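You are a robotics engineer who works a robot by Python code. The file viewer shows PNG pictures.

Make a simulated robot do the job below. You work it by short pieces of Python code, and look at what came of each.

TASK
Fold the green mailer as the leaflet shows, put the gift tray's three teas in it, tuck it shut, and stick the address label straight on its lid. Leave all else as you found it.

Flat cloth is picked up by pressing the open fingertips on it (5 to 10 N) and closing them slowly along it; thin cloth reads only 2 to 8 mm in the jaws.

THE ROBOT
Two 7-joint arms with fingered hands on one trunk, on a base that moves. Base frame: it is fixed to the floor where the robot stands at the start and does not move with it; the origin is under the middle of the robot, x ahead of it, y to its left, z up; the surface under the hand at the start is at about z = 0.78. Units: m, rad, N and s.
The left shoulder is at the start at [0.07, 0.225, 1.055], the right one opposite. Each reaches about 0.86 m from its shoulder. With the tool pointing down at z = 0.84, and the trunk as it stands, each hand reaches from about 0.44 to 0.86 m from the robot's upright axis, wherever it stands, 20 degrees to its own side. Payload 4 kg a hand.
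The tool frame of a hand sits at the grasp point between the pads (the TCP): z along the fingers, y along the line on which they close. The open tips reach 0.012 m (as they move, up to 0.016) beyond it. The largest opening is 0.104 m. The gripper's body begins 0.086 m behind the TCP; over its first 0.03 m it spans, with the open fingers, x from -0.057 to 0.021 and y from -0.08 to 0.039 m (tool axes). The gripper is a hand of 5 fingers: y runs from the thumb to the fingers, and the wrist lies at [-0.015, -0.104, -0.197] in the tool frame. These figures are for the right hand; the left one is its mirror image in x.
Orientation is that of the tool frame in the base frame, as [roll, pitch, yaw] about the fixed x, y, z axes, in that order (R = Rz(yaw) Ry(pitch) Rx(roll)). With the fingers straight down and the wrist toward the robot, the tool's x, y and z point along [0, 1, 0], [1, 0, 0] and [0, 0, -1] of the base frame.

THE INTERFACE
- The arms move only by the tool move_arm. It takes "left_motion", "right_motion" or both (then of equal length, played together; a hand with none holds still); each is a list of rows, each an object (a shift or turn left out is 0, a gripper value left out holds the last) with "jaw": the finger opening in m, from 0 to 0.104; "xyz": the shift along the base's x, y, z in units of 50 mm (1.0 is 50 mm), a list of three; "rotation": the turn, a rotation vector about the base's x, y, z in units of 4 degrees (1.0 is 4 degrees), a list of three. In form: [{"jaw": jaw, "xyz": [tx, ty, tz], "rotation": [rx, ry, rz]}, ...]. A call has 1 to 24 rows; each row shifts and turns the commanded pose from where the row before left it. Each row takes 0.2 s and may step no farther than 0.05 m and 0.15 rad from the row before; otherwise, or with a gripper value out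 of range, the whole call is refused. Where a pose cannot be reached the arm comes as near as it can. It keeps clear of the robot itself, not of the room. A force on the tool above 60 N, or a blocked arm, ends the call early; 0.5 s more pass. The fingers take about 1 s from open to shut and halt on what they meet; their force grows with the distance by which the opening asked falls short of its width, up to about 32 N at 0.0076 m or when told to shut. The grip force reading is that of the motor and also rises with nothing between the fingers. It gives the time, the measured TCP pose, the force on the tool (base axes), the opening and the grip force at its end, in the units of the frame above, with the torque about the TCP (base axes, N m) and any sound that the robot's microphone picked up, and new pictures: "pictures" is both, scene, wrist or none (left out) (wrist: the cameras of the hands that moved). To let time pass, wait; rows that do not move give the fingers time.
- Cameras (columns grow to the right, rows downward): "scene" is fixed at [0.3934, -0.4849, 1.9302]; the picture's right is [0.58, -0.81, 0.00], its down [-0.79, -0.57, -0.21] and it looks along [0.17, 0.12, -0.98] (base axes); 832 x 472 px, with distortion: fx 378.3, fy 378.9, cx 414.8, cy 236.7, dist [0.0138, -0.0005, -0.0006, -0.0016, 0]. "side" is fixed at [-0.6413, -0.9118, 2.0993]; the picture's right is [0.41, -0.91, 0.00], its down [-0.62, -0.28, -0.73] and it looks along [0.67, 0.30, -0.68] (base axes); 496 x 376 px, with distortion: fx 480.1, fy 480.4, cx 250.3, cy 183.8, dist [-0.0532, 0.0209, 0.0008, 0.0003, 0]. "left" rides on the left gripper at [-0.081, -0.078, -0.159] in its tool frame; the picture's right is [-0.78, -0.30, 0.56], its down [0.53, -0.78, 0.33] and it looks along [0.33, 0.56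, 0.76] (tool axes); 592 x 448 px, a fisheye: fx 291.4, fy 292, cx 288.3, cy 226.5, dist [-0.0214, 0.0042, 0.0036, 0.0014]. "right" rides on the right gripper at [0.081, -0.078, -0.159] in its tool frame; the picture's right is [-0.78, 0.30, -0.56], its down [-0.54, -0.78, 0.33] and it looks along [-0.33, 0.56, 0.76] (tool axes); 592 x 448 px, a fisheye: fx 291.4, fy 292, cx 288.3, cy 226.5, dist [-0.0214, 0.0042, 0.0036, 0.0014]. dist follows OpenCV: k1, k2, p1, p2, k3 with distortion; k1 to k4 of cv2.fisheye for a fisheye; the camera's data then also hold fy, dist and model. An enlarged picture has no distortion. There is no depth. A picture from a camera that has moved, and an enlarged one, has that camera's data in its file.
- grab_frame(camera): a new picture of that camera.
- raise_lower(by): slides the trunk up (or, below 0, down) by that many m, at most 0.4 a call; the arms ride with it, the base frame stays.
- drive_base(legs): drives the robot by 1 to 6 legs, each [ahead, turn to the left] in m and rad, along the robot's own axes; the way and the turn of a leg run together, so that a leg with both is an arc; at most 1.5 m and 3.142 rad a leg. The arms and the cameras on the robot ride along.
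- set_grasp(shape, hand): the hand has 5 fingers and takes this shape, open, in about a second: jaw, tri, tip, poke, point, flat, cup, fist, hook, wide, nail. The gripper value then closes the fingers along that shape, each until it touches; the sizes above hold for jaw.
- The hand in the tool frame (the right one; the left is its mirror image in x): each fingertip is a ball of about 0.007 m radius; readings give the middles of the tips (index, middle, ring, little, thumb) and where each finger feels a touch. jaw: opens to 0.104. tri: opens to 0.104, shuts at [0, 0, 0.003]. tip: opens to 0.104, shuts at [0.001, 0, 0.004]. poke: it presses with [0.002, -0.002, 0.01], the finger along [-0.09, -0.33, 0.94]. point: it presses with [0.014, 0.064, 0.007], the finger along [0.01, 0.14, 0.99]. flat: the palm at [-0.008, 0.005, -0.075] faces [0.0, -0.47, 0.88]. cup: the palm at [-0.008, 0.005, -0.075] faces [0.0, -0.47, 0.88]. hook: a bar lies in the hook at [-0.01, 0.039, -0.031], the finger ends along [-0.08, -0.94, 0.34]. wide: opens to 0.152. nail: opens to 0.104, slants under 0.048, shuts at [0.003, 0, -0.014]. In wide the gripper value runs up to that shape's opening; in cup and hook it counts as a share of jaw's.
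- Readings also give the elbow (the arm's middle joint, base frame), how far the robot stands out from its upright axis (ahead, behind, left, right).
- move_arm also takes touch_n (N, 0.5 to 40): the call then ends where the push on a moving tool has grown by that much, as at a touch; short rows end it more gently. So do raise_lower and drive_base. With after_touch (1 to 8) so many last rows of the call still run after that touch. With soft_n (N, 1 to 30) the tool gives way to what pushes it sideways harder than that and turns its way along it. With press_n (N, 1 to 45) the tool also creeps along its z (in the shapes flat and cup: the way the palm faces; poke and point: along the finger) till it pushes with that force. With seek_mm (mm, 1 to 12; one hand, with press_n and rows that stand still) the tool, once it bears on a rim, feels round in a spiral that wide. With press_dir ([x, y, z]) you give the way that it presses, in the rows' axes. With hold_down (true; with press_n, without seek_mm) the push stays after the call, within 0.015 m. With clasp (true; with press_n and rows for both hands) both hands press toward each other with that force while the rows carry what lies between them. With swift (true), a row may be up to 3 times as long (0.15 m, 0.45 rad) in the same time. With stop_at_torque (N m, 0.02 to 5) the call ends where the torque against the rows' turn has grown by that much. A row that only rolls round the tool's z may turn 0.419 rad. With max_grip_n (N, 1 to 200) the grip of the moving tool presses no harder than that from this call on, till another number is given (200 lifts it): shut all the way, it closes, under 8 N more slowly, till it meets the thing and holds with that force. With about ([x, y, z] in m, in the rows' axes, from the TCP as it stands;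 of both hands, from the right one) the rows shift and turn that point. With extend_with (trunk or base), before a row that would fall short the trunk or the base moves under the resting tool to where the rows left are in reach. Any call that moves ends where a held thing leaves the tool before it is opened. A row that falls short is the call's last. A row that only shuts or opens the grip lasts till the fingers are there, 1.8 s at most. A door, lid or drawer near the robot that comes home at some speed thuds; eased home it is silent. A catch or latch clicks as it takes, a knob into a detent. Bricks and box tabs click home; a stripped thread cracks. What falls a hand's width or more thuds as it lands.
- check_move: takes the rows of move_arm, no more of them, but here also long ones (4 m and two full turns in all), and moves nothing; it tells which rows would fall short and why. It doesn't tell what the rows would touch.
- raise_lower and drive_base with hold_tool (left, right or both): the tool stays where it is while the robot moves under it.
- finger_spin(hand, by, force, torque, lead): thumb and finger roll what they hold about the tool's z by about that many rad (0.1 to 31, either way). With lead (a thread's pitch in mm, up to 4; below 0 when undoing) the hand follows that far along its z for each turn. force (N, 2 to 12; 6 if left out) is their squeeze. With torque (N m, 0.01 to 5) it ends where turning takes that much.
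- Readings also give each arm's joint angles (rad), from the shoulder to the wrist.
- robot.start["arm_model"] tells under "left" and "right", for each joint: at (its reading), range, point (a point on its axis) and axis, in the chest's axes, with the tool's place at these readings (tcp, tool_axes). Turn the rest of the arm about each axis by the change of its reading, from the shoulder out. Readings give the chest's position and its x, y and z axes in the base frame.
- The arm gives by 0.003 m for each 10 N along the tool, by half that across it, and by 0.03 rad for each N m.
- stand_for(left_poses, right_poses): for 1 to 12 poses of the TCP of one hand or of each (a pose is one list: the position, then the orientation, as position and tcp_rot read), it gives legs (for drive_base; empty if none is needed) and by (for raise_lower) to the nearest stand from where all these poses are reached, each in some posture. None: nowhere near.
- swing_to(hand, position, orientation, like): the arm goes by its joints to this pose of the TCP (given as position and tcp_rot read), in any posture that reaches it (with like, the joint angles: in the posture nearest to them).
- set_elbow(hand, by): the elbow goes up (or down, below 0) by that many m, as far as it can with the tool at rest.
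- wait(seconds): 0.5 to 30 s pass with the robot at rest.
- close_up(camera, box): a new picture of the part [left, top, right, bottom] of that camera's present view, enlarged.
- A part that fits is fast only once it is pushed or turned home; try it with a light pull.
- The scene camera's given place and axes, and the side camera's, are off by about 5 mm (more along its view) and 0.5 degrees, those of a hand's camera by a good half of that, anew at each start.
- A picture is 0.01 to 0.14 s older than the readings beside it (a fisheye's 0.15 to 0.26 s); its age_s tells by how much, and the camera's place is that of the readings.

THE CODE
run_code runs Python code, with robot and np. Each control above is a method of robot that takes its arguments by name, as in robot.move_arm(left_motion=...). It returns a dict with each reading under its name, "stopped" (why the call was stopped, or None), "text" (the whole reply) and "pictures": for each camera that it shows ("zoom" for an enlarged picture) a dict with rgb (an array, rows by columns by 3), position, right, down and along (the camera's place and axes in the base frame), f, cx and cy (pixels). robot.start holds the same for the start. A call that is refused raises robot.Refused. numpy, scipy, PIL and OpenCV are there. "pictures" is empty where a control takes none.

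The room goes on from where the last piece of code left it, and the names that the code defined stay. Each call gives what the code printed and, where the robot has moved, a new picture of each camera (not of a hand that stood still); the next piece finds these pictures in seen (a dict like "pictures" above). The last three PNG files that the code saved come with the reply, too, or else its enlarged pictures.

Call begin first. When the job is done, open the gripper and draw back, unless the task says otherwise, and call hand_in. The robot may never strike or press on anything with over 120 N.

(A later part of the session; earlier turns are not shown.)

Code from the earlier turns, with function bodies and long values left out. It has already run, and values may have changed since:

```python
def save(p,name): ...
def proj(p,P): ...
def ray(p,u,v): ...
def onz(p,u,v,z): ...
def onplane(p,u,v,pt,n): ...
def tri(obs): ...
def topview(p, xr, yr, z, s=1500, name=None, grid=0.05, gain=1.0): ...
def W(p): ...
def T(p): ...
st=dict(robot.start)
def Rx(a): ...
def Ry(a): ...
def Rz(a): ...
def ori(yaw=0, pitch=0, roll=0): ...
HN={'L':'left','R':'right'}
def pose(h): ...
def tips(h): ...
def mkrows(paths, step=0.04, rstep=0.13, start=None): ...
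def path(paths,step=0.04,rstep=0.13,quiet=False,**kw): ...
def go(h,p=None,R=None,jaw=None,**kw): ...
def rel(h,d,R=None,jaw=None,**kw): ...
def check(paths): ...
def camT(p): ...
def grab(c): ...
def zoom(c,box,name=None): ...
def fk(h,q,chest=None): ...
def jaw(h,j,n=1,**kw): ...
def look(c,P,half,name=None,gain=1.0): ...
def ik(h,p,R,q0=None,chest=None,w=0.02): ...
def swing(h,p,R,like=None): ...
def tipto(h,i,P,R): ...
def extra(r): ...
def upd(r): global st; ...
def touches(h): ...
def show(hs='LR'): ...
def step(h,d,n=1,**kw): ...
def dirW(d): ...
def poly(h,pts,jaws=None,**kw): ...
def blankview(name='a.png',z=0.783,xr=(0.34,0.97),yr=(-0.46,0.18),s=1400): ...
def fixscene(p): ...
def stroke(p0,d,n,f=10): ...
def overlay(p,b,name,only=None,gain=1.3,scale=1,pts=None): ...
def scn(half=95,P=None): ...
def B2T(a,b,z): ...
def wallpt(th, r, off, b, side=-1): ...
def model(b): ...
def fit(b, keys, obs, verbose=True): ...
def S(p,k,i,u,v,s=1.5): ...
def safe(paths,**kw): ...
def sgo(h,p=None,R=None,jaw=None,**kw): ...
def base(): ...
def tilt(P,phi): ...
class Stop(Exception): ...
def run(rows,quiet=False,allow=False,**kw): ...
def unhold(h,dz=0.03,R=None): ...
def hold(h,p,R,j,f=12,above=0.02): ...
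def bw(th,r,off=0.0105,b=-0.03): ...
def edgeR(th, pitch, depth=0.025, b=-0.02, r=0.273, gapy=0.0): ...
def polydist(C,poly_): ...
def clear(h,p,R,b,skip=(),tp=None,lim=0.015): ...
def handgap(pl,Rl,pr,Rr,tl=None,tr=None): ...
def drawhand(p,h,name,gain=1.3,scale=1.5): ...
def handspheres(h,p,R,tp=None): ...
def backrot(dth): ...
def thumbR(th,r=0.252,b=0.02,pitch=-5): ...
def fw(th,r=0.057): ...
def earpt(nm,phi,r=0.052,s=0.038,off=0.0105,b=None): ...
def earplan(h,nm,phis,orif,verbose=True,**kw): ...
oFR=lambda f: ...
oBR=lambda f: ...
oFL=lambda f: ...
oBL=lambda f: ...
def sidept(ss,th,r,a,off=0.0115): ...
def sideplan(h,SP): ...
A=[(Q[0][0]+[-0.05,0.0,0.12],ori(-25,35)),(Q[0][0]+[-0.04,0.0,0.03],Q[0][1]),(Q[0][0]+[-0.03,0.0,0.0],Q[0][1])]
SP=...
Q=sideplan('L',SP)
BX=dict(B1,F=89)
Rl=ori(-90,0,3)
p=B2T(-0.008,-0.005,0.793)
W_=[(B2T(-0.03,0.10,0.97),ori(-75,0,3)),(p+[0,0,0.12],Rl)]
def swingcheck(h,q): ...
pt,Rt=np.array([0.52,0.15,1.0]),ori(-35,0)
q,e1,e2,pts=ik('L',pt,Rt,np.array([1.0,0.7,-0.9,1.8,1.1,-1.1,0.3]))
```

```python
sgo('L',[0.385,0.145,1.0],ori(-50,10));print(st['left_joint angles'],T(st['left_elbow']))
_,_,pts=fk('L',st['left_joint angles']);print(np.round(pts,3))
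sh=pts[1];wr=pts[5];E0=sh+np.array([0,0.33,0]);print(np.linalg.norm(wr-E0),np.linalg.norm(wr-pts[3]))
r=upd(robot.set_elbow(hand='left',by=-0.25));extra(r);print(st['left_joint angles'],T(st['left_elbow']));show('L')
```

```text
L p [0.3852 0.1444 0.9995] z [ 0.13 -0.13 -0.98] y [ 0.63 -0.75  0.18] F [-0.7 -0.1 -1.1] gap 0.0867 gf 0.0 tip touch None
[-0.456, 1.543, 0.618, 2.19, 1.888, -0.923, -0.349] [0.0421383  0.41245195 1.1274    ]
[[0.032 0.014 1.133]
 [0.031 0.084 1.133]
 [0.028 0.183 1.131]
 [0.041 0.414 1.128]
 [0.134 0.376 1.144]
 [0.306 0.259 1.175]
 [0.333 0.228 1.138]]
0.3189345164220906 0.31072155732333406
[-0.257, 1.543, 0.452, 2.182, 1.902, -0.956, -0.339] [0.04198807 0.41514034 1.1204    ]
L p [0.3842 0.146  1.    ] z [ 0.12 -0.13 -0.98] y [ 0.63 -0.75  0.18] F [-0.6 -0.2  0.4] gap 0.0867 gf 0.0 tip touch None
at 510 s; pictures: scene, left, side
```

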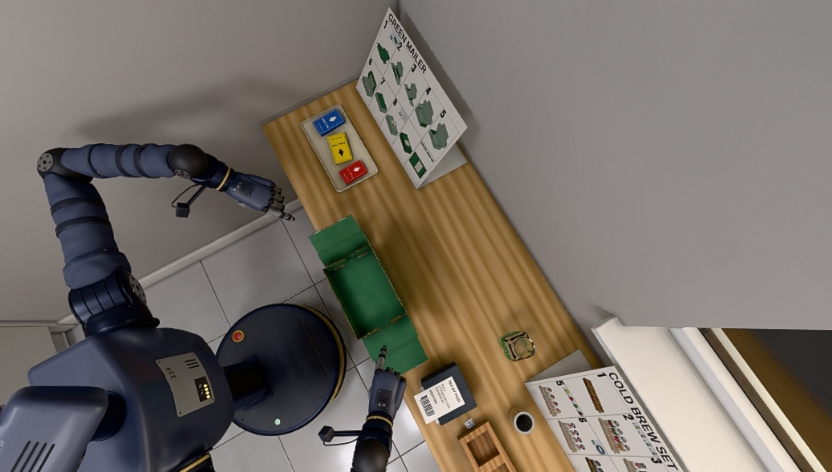

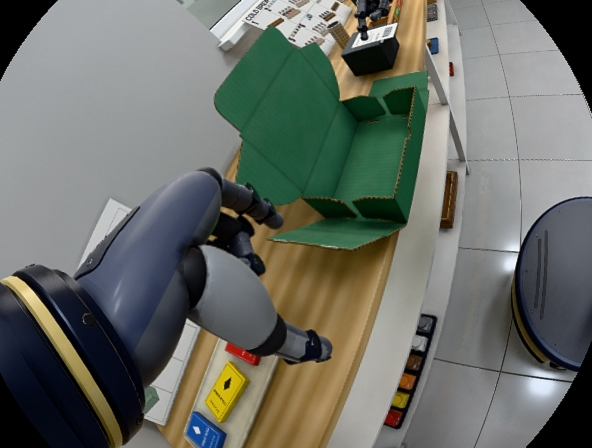

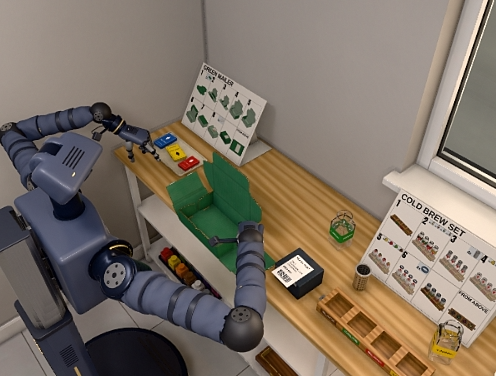

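```python
sgo('L',[0.36,0.15,0.92],ori(-50,10));print(st['left_joint angles'],T(st['left_elbow']))
r=upd(robot.set_elbow(hand='left',by=-0.12));extra(r);print(st['left_joint angles'],T(st['left_elbow']));show('L')
W_=[([0.42,0.10,0.96],ori(-50,5)),(B2T(-0.03,0.10,0.97),ori(-75,0,3)),(p+[0,0,0.12],Rl)]
check({'L':W_+[(p,Rl)]})
```

```text
L p [0.3597 0.1507 0.921 ] z [ 0.11 -0.13 -0.99] y [ 0.63 -0.75  0.17] F [ 0.5  0.3 -0.7] gap 0.0867 gf 0.0 tip touch None
[-0.387, 1.285, 0.426, 2.246, 1.676, -0.988, -0.408] [0.01177235 0.4030366  1.0446    ]
[-0.058, 0.899, 0.351, 2.246, 1.491, -1.415, -0.405] [0.03560045 0.34673144 0.9325    ]
L p [0.3595 0.1507 0.9211] z [ 0.11 -0.13 -0.99] y [ 0.63 -0.75  0.17] F [-0.3  0.4 -0.2] gap 0.0867 gf 0.1 tip touch None
CHECK every row is in reach
left fingertips at the last pose, as now bent (base frame): [[0.354, -0.365, 0.789], [0.383, -0.319, 0.84], [0.398, -0.323, 0.849], [0.408, -0.326, 0.857], [0.397, -0.275, 0.79]]
at 513 s; pictures: scene, left, side
```

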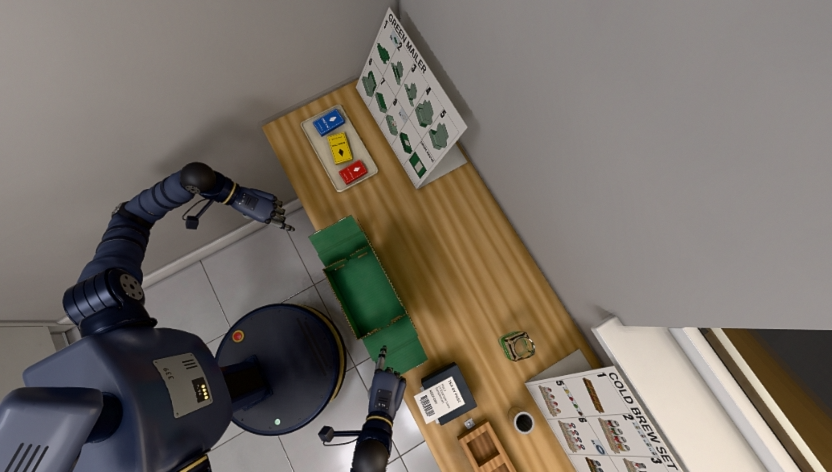

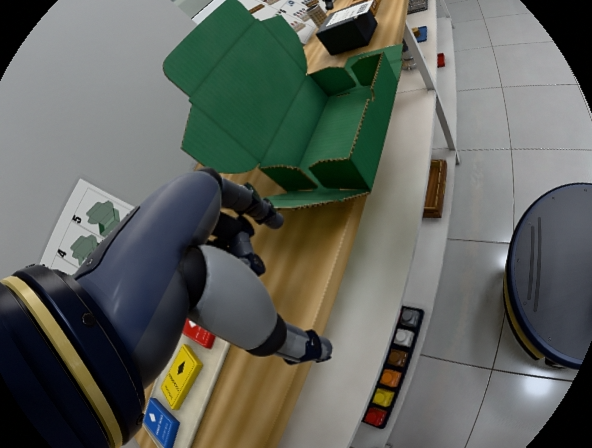

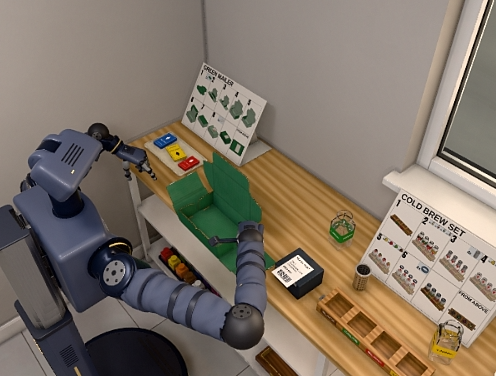

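```python
safe({'L':W_})
hold('L',p,Rl,0.085,f=16)
print(st['left_joint angles'],st['right_joint angles'],st['right_fingertips'])
SP=[(-8,0.058,-0.063,70,25),(0,0.058,-0.063,70,25),(10,0.058,-0.063,70,25),(20,0.058,-0.062,70,25),(30,0.06,-0.058,66,28),(42,0.075,-0.056,55,32),(55,0.095,-0.054,48,35),(68,0.11,-0.052,40,35),(80,0.12,-0.05,33,35),(88,0.125,-0.05,30,35)]
Q=sideplan('R',SP)
A=[(Q[0][0]+[-0.05,0.0,0.17],ori(25,25)),(Q[0][0]+[-0.05,0.0,0.12],ori(25,35)),(Q[0][0]+[-0.04,0.0,0.03],Q[0][1]),(Q[0][0]+[-0.03,0.0,0.0],Q[0][1])]
print([clear('R',*q,BX) for q in A])
check({'R':A+Q})
```

```text
L p [ 0.4754 -0.1304  0.9135] z [ 0.05 -0.   -1.  ] y [-0. -1.  0.] F [ 0.1  0.6 -0.3] gap 0.0867 gf 0.1 tip touch None
  >> stopped in row 7 (left hand): the force on the tool changed by as much as was asked; the commanded pose now lies on the row's line, as far along as the tool got
  >> left_still pressing with: 16
L p [ 0.4734 -0.1319  0.7928] z [ 0.06 -0.   -1.  ] y [ 0. -1.  0.] F [ 0.4  0.5 15.4] gap 0.0835 gf 0.1 tip touch [[-0.0029, 0.0549, 0.0097], None, None, None, [-0.0024, -0.0584, 0.0102]]
[0.745, 0.318, -0.819, 1.55, 1.166, -1.351, -0.794] [2.087, 1.253, -2.288, 2.164, 1.569, -0.485, 0.002] [[0.014, 0.0627, 0.0006], [-0.0099, -0.0069, -0.0577], [-0.0252, -0.0094, -0.0624], [-0.0368, -0.01, -0.0668], [0.0186, 0.0313, -0.0265]]
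-8 [('sR', 'f0', 5), ('tR', 'f0', 7)]
0 [('sR', 'f0', -3), ('tR', 'f0', 1), ('iR', 'f0', 5)]
10 [('sR', 'f0', -2), ('tR', 'f0', 1), ('iR', 'f0', 5)]
20 [('sR', 'f0', 0), ('tR', 'f0', 1), ('iR', 'f0', 4)]
30 [('sR', 'f0', 1), ('tR', 'f0', 1), ('iR', 'f0', 2)]
42 [('sR', 'tip0', 6), ('tR', 'tip0', 4), ('iR', 'f0', 1)]
55 [('iR', 'f0', 3)]
68 [('iR', 'tip0', 4)]
80 [('iR', 'tip0', 5)]
88 [('iR', 'tip0', 4)]
[[], [], [], []]
CHECK right hand would fall short: row 1, 2 (row 1: joint 4 at its end (1 is at the shoulder); short by 0.029 m and 0.14 rad; another posture of the arm reaches the last pose; with extend_with the robot looks for a place from which the rows are in reach)
right fingertips at the last pose, as now bent (base frame): [[0.284, -0.413, 0.908], [0.201, -0.452, 0.922], [0.198, -0.468, 0.925], [0.198, -0.48, 0.929], [0.243, -0.416, 0.915]]
at 520 s; pictures: scene, left, side
```

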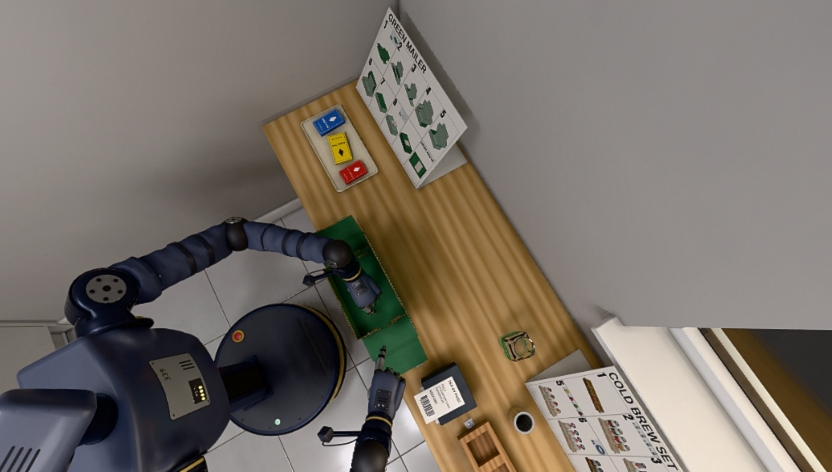

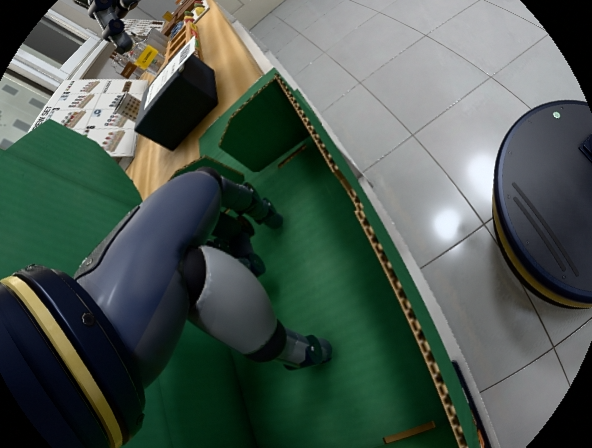

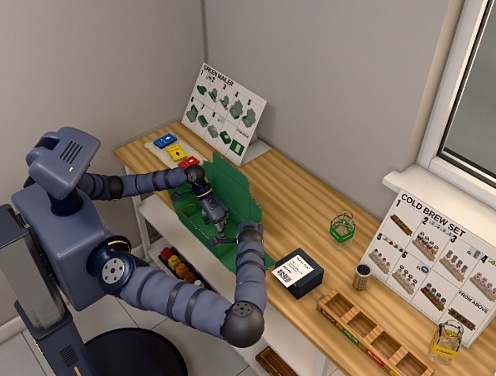

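```python
r=upd(robot.set_elbow(hand='right',by=-0.22));extra(r);print(st['right_joint angles'],T(st['right_elbow']))
A=[(Q[0][0]+[-0.03,-0.02,0.14],ori(40,25)),(Q[0][0]+[-0.04,-0.01,0.08],ori(35,45)),(Q[0][0]+[-0.04,0.0,0.02],Q[0][1]),(Q[0][0]+[-0.03,0.0,0.0],Q[0][1])]
print([clear('R',*q,BX) for q in A])
check({'R':A+Q})
```

```text
>> left_still pressing with: 16
[0.408, 0.939, -0.253, 2.162, 1.286, -1.248, -0.14] [ 0.13717442 -0.62685943  0.9658    ]
[[], [], [], []]
CHECK every row is in reach
right fingertips at the last pose, as now bent (base frame): [[0.285, -0.413, 0.907], [0.201, -0.452, 0.922], [0.199, -0.467, 0.925], [0.198, -0.48, 0.929], [0.243, -0.416, 0.915]]
at 523 s; pictures: scene, left, side
```

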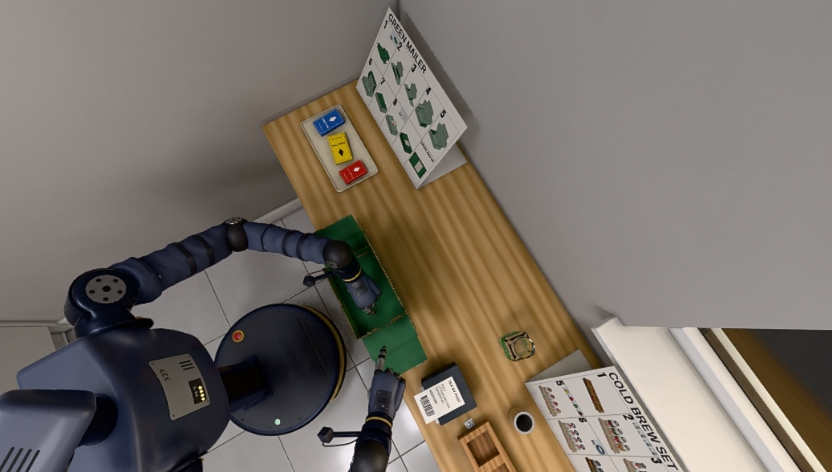

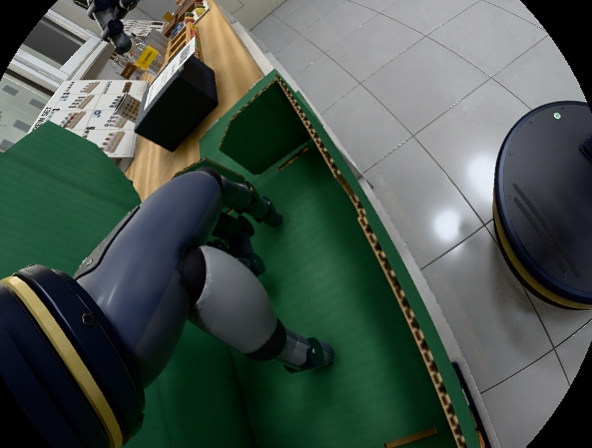

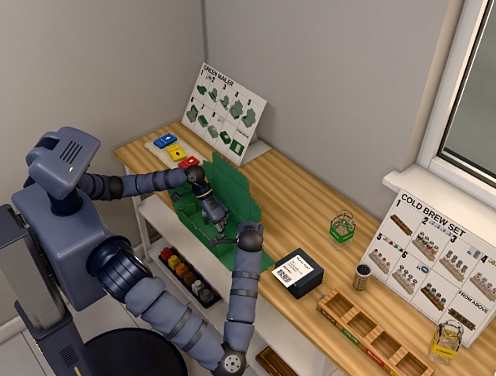

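```python
safe({'R':A})
safe({'R':[Q[0]]},step=0.005,touch_n=2);print(np.round(tips('R')[0],4))
safe({'R':Q[1:5]})
overlay(grab('right'),dict(BX,sR=30),'a.png',scale=1.5)
if touches('R') is not None:
    safe({'R':Q[5:]})
overlay(grab('left'),dict(BX,sR=88),'b.png',scale=1.5)
s2=scn(70,B2T(-0.0,-0.1,0.82));overlay(s2,dict(BX,sR=88),'c.png')
```

```text
>> left_still pressing with: 16
R p [ 0.3718 -0.3144  0.7036] z [ 0.85  0.4  -0.34] y [0.31 0.14 0.94] F [ 0.2  0.4 -0.1] gap 0.0003 gf 0.0 point touch None
  >> left_still pressing with: 16
R p [ 0.4054 -0.3196  0.7066] z [ 0.85  0.4  -0.34] y [0.31 0.14 0.94] F [ 0.5 -0.3 -0.6] gap 0.0003 gf 0.1 point touch None
[ 0.4195 -0.2976  0.7653]
  >> left_still pressing with: 16
R p [ 0.4039 -0.3199  0.7441] z [ 0.81  0.43 -0.41] y [0.36 0.19 0.91] F [-0.6 -0.8 -2.1] gap 0.0961 gf 0.1 point touch [[0.0161, 0.0661, -0.0159], None, None, None, None]
  >> left_still pressing with: 16
R p [ 0.3947 -0.2989  0.8766] z [ 0.42  0.29 -0.86] y [0.71 0.49 0.51] F [ 0.2 -2.   1.1] gap 0.0 gf 0.1 point touch [[0.0185, 0.0689, 0.0046], None, None, None, None]
at 532 s; pictures: scene, right, side, a.png, b.png, c.png
```

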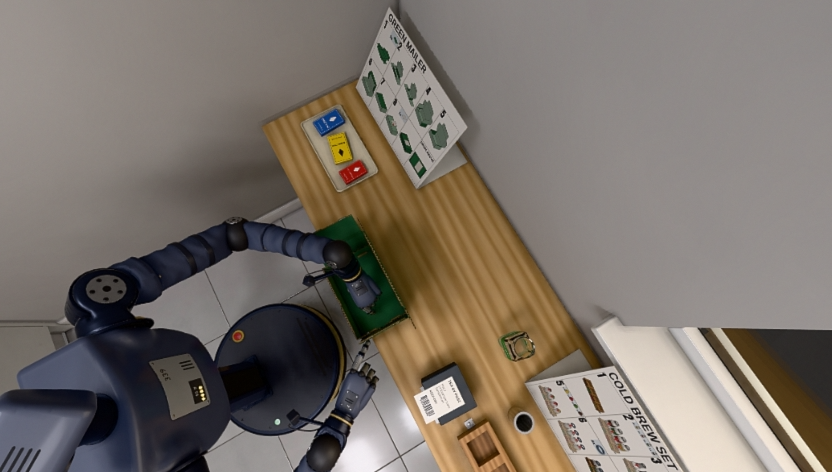

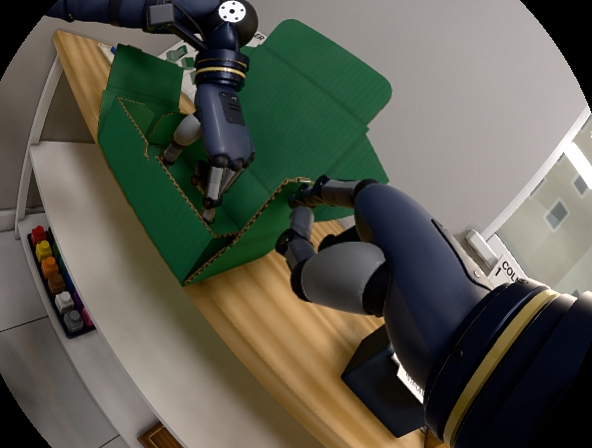

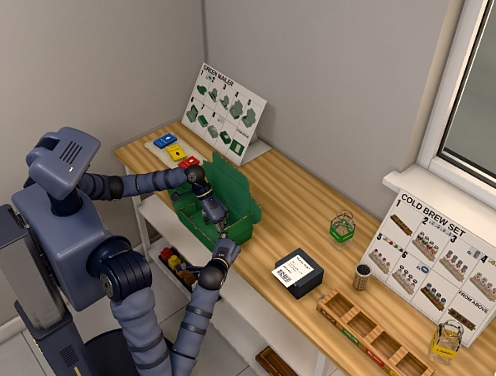

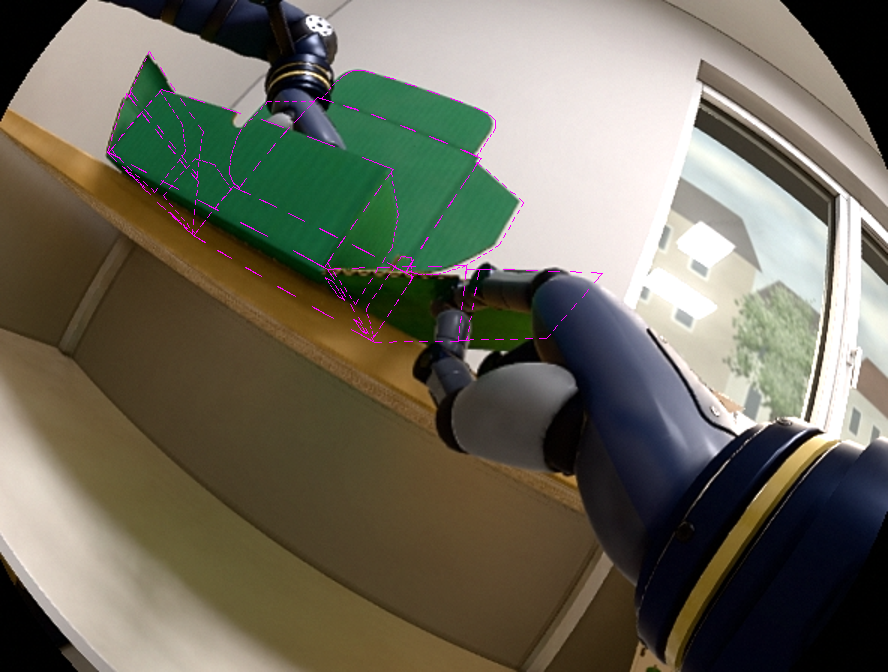

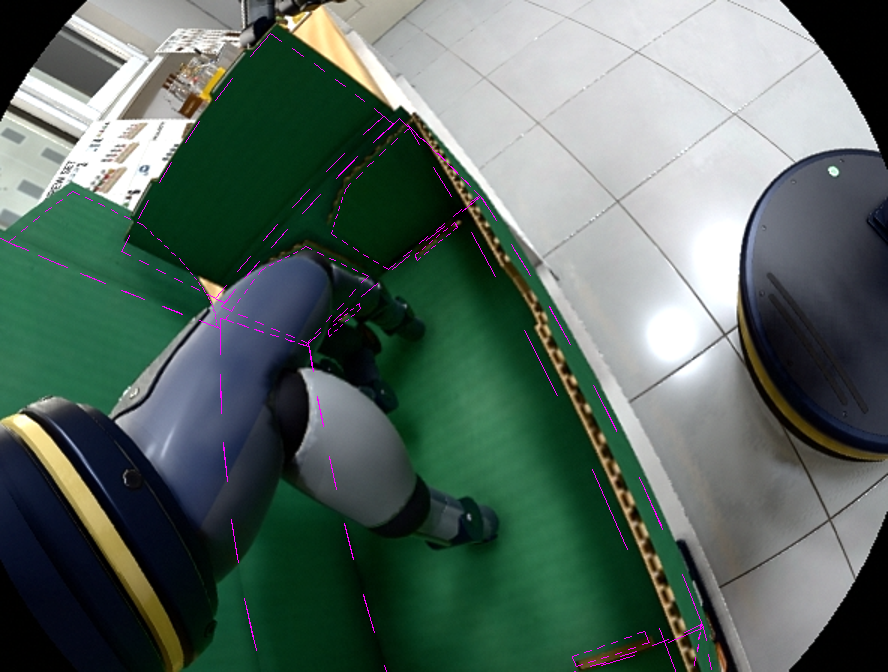

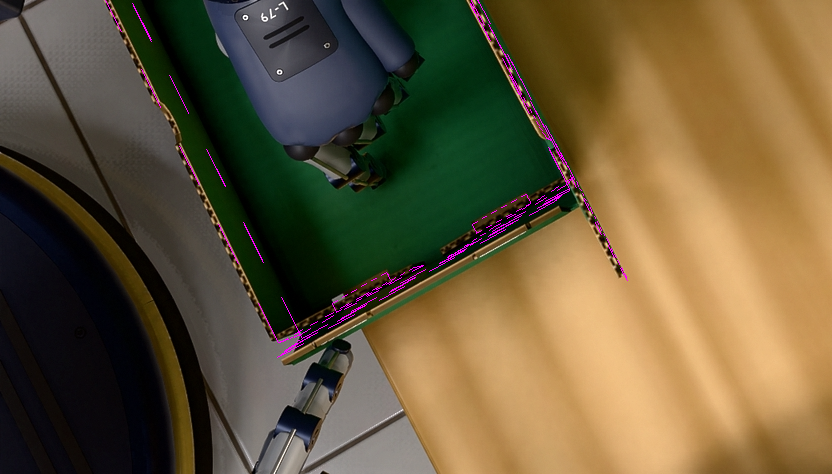

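```python
Qb=sideplan('R',[(80,0.12,-0.05,33,35),(68,0.115,-0.05,33,35),(55,0.115,-0.05,33,35),(44,0.115,-0.05,33,35),(42,0.115,-0.10,33,35)])
safe({'R':Qb});BX['sR']=51
sgo('R',[0.42,-0.42,0.95],ori(55,10));print(st['right_joint angles'])
unhold('L',0.10)
Rl=ori(-90,0,18)
P=[([0.40,-0.125,0.90],Rl,0.1),([0.385,-0.125,0.85],Rl,0.1),([0.385,-0.125,0.799],Rl,0.1)]
print([clear('L',np.array(q[0]),q[1],BX) for q in P])
safe({'L':P})
step('L',[0.085,0,0],n=14)
step('L',[-0.015,0,0],n=1)
sgo('L',[0.43,-0.06,0.93],ori(-70,5))
pr=grab('right');pl=grab('left');s2=scn(110,[0.555,-0.125,0.82])
B1=dict(BX,u=0.558,yaw=0)
overlay(pl,B1,'a.png',scale=1.5);overlay(pr,B1,'b.png',scale=1.5);overlay(s2,B1,'c.png')
```

```text
80 [('iR', 'tip0', 5)]
68 [('iR', 'f0', 3)]
55 [('iR', 'f0', -1)]
44 [('iR', 'f0', -5)]
42 []
  >> left_still pressing with: 16
R p [ 0.3445 -0.3729  0.8174] z [ 0.45  0.31 -0.84] y [0.69 0.48 0.54] F [-0.4 -0.8  0.3] gap 0.0 gf 0.0 point touch None
  >> left_still pressing with: 16
R p [ 0.4195 -0.4192  0.9483] z [ 0.09  0.14 -0.99] y [0.56 0.81 0.17] F [ 0.5 -0.2  0. ] gap 0.0 gf 0.0 point touch None
[0.288, 1.281, -0.166, 2.065, 1.724, -1.07, -0.454]
[[], [('F', 'tip0', 11)], [('F', 'f2', -2)]]
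L p [ 0.3798 -0.1258  0.8075] z [ 0.32 -0.01 -0.95] y [-0.   -1.    0.01] F [-8.5  1.1 14.9] gap 0.0998 gf 0.1 tip touch [None, None, [0.0289, 0.023, -0.028], None, None]
L p [ 0.4668 -0.1227  0.8017] z [ 0.31  0.   -0.95] y [ 0. -1. -0.] F [ 0.3 -0.6  0.7] gap 0.096 gf 0.1 tip touch [None, [0.0168, 0.0037, -0.0294], [0.0203, 0.0073, -0.038], None, [0.0072, -0.0578, 0.0028]]
L p [ 0.453  -0.1252  0.8007] z [ 0.31  0.   -0.95] y [ 0. -1. -0.] F [ 0.4 -0.4 -0.8] gap 0.0968 gf 0.1 tip touch [None, [0.0187, 0.032, -0.0296], [0.0233, 0.0268, -0.0409], None, None]
L p [ 0.4298 -0.0554  0.9293] z [ 0.03 -0.08 -1.  ] y [ 0.35 -0.93  0.09] F [-0.4  1.  -1. ] gap 0.0961 gf 0.1 tip touch [None, [0.0179, 0.0315, -0.0295], [0.0219, 0.0063, -0.0381], None, [0.007, -0.0589, 0.0035]]
at 545 s; pictures: scene, right, left, side, a.png, b.png, c.png
```

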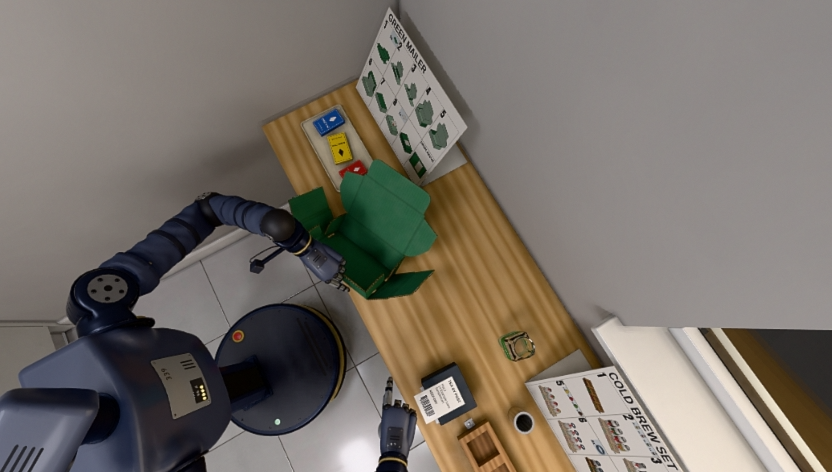

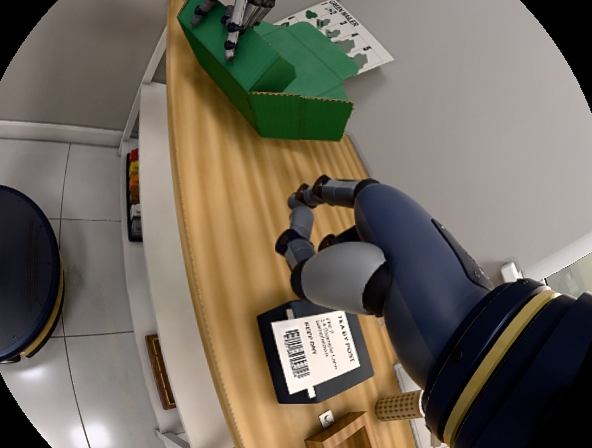

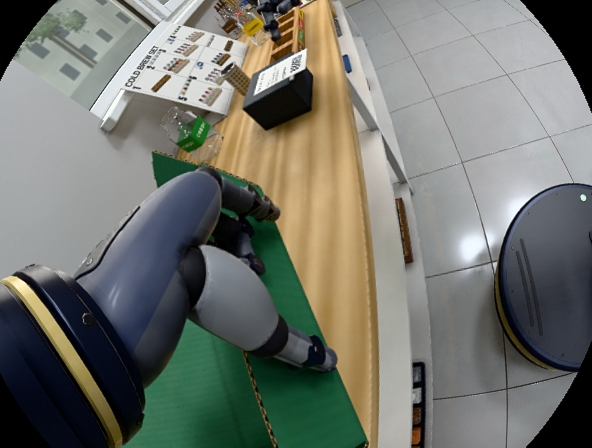

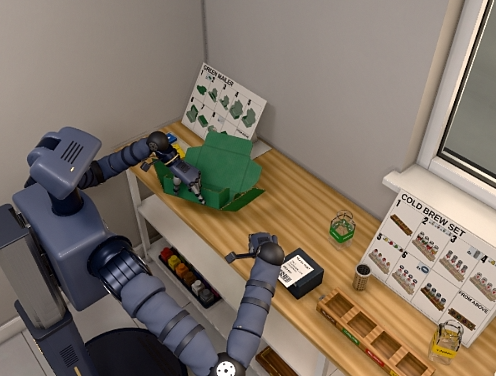

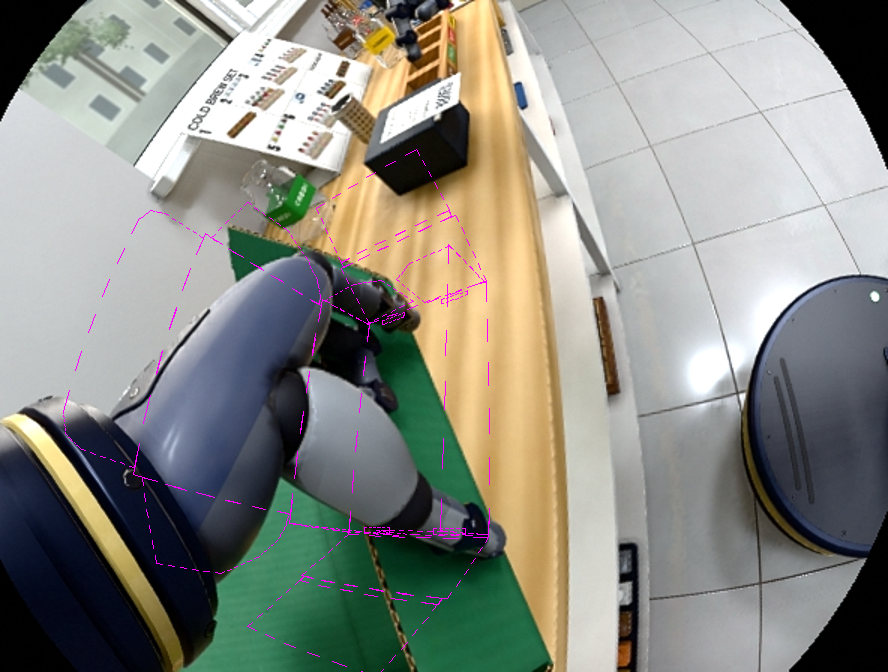

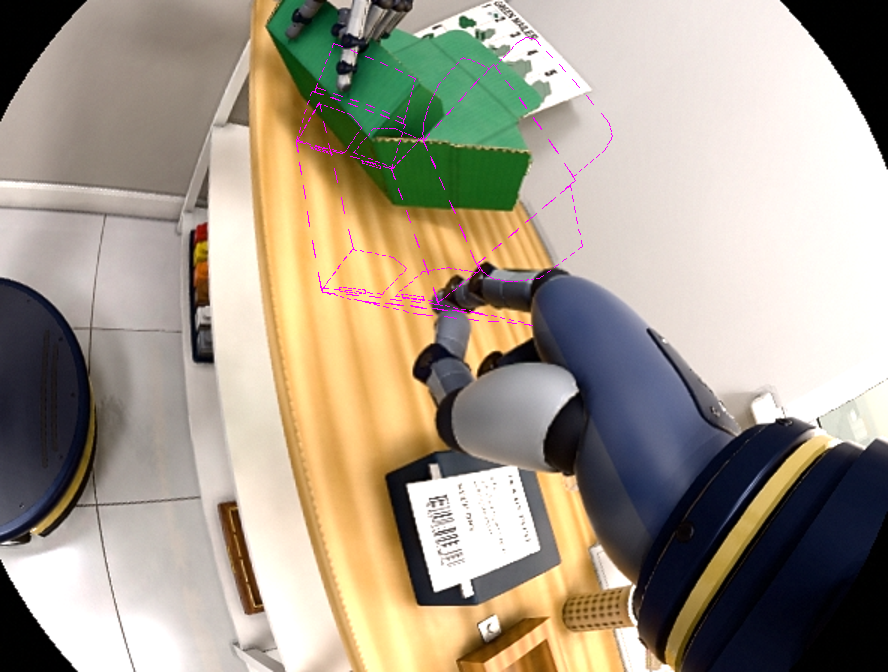

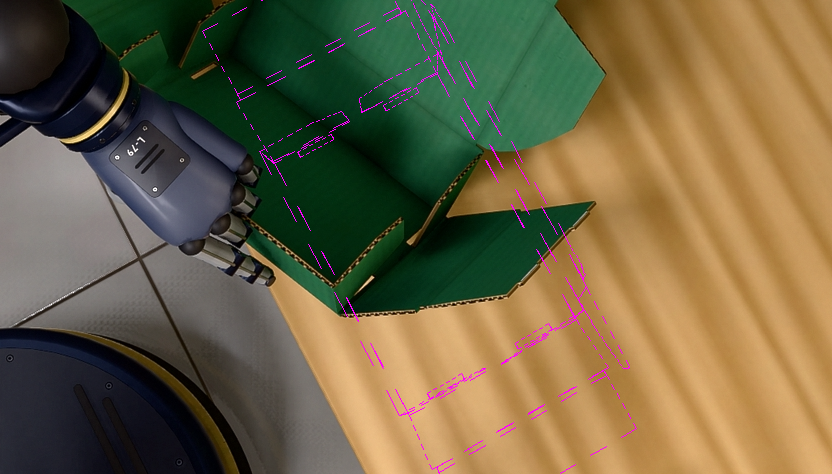

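```python
look('side',[0.52,0.0,0.9],70,'a.png',gain=1.3)
r=go('L',[0.46,-0.11,0.84],ori(-86,0,14),step=0.015,rstep=0.05,allow=True)
look('side',[0.52,-0.08,0.85],70,'b.png',gain=1.3)
look('right',[0.52,-0.10,0.85],110,'c.png',gain=1.1)
```

```text
L p [ 0.4597 -0.1129  0.8397] z [ 0.24  0.02 -0.97] y [ 0.07 -1.   -0.  ] F [-0.7 -0.4 -0.6] gap 0.1005 gf 0.2 tip touch [None, [0.0169, 0.0025, -0.0313], [0.0214, 0.0069, -0.0374], None, None]
at 547 s; pictures: scene, left, side, a.png, b.png, c.png
```

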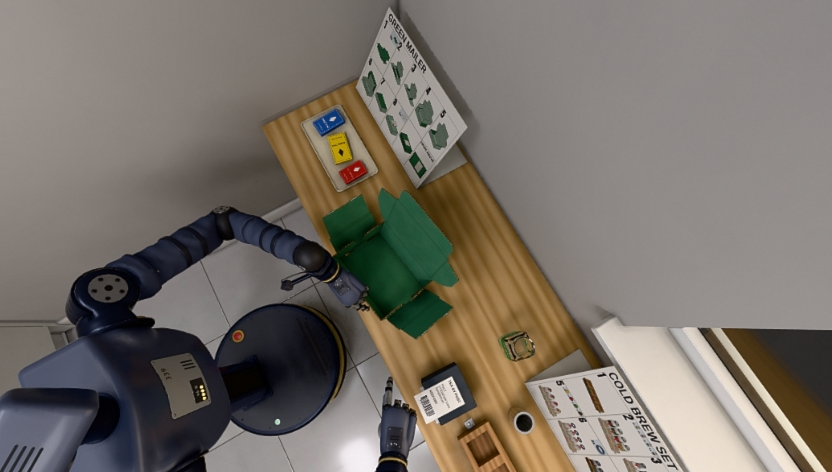

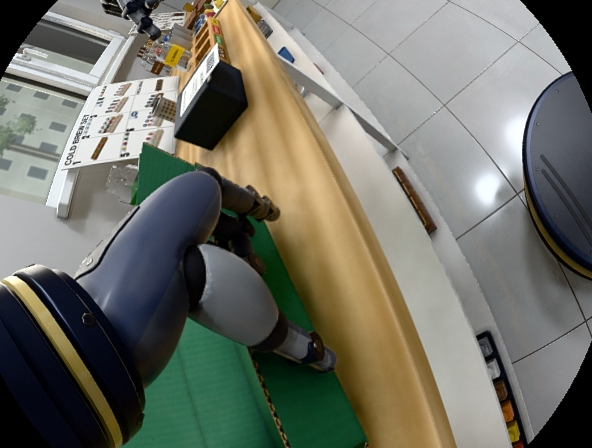

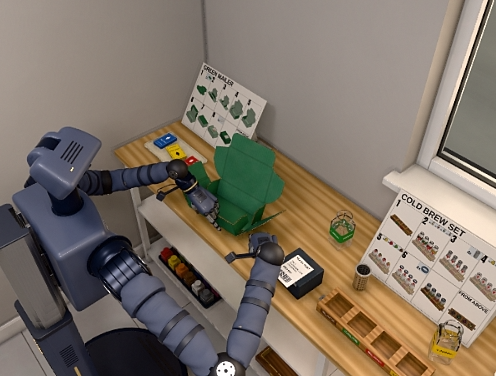

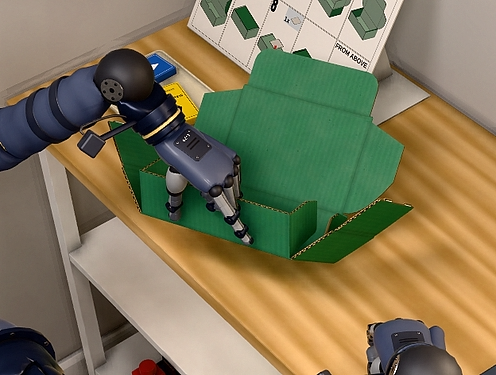

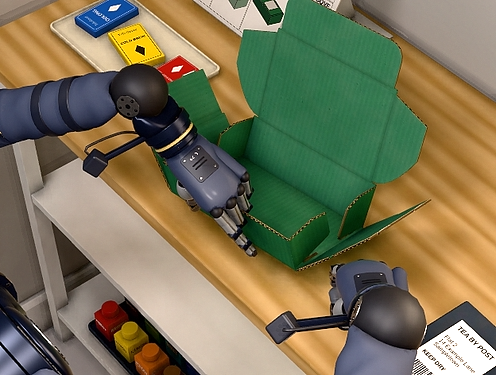

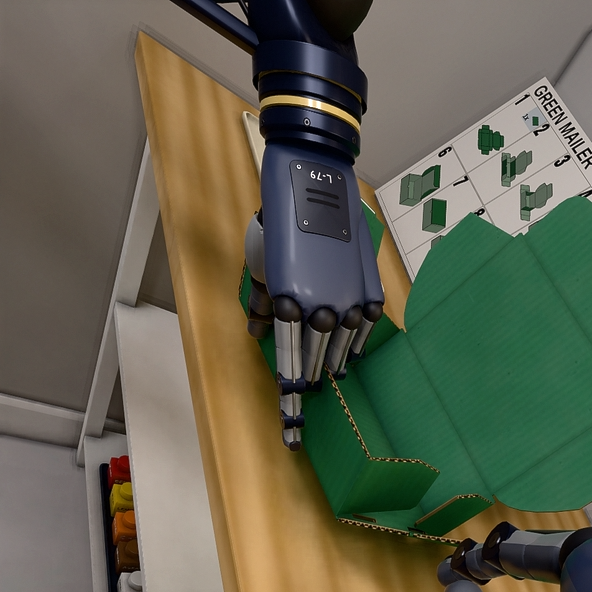

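```python
go('L',[0.465,-0.125,0.82],ori(-90,0,18),step=0.01,rstep=0.04,allow=True)
r=rel('L',[0,0,-0.025],step=0.003,touch_n=2.5,allow=True)
upd(robot.set_grasp(shape='tip',hand='right'));jaw('R',0.03,quiet=True)
pr=grab('right');s2=scn(110,[0.555,-0.125,0.82])
B1=dict(BX,u=0.55,yaw=0)
overlay(pr,B1,'b.png',scale=1.5);overlay(s2,B1,'c.png')
```

```text
L p [ 0.4644 -0.1245  0.8208] z [ 0.31 -0.   -0.95] y [-0. -1.  0.] F [ 0.3  0.1 -1. ] gap 0.1012 gf 0.0 tip touch [None, [0.0176, 0.0021, -0.0313], [0.023, 0.0251, -0.0404], None, None]
  >> stopped in row 9 (left hand): the force on the tool changed by as much as was asked; the commanded pose now lies on the row's line, as far along as the tool got
L p [ 0.4652 -0.1272  0.7976] z [ 0.31 -0.   -0.95] y [-0. -1.  0.] F [-0.5  0.1  0. ] gap 0.0975 gf 0.1 tip touch [None, [0.0172, 0.0029, -0.0307], [0.0215, 0.0257, -0.0404], None, None]
at 555 s; pictures: scene, right, left, side, b.png, c.png
```

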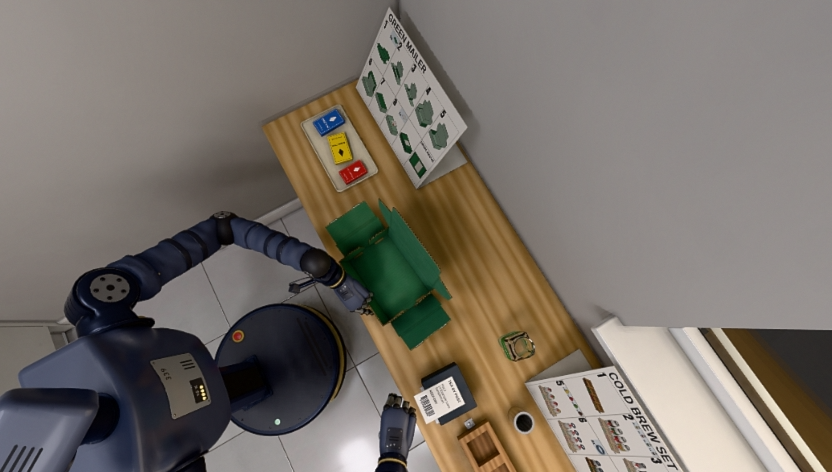

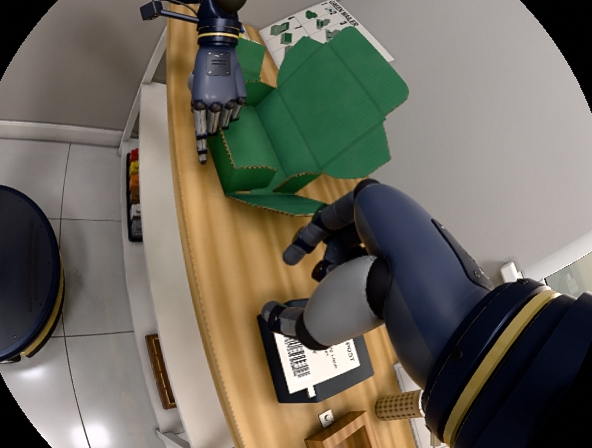

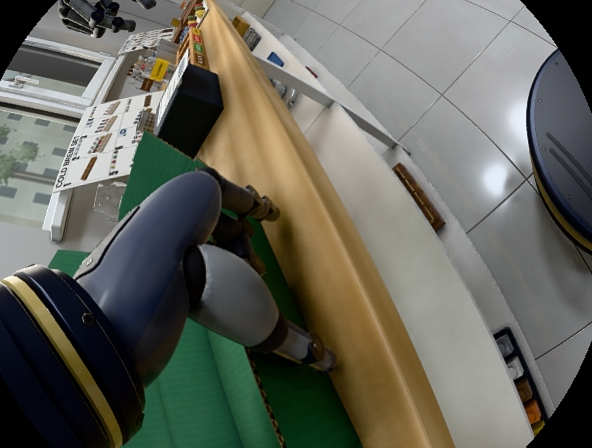

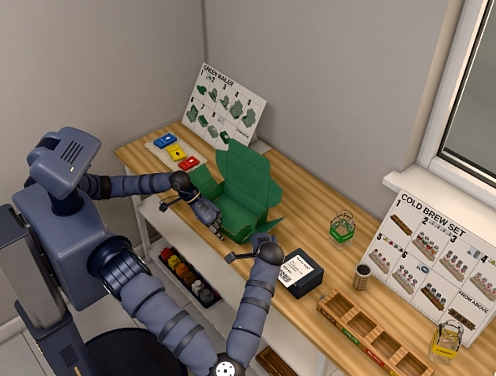

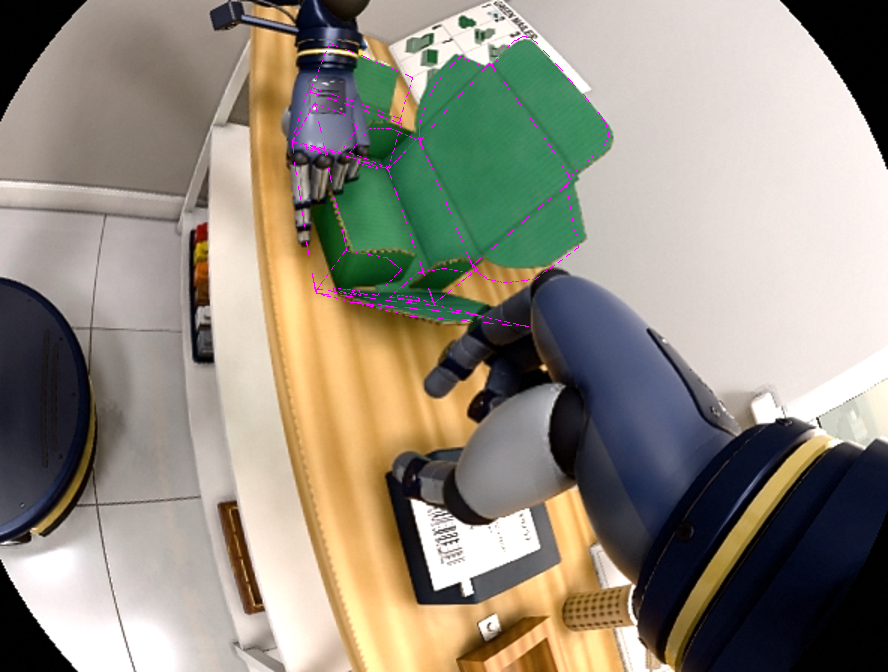

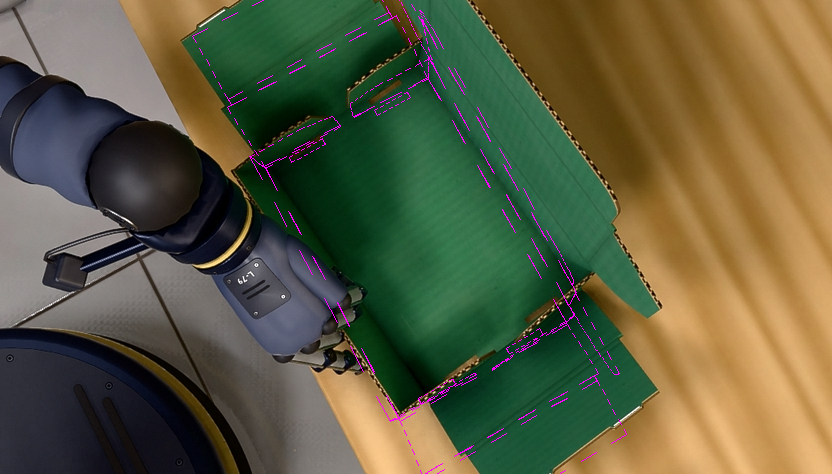

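```python
import inspect
show('LR'); print(base()); print(BX)
```

```text
L p [ 0.4652 -0.1274  0.798 ] z [ 0.31 -0.   -0.95] y [-0. -1.  0.] F [0.1 0.3 0. ] gap 0.0975 gf 0.0 tip touch [None, [0.0176, 0.0034, -0.0314], [0.022, 0.0248, -0.0385], None, None]
R p [ 0.4207 -0.4193  0.9494] z [ 0.09  0.14 -0.99] y [0.57 0.81 0.17] F [-0.4  0.1  0.6] gap 0.0293 gf 0.0 tip touch None
robot [-0.035 -0.142] 1.1 chest z 1.1403
None
{'u': 0.48133863376751357, 'v': -0.12500973171920315, 'yaw': -0.5, 'F': 89, 'B': 86, 'eFL': 90, 'eFR': 90, 'eBL': 89, 'eBR': 87, 'lid': 4, 'tuck': 1, 'fL': 0, 'fR': 0, 'sL': 51, 'sR': 51, 'tL': 0, 'tR': 0, 'iL': 0, 'iR': 0}
at 555 s; pictures: none, as the robot has not moved
```

```python
BX.update(u=0.558,v=-0.115,yaw=5,F=79,B=79)
ps=scn(95); overlay(ps,BX,'a.png',scale=1.5)
pr=grab('right'); overlay(pr,BX,'b.png',scale=1.5)
pl=grab('left'); overlay(pl,BX,'c.png',scale=1.5)
print(ps['rgb'].shape)
```

```text
(474, 832, 3)
at 555 s; pictures: a.png, b.png, c.png
```

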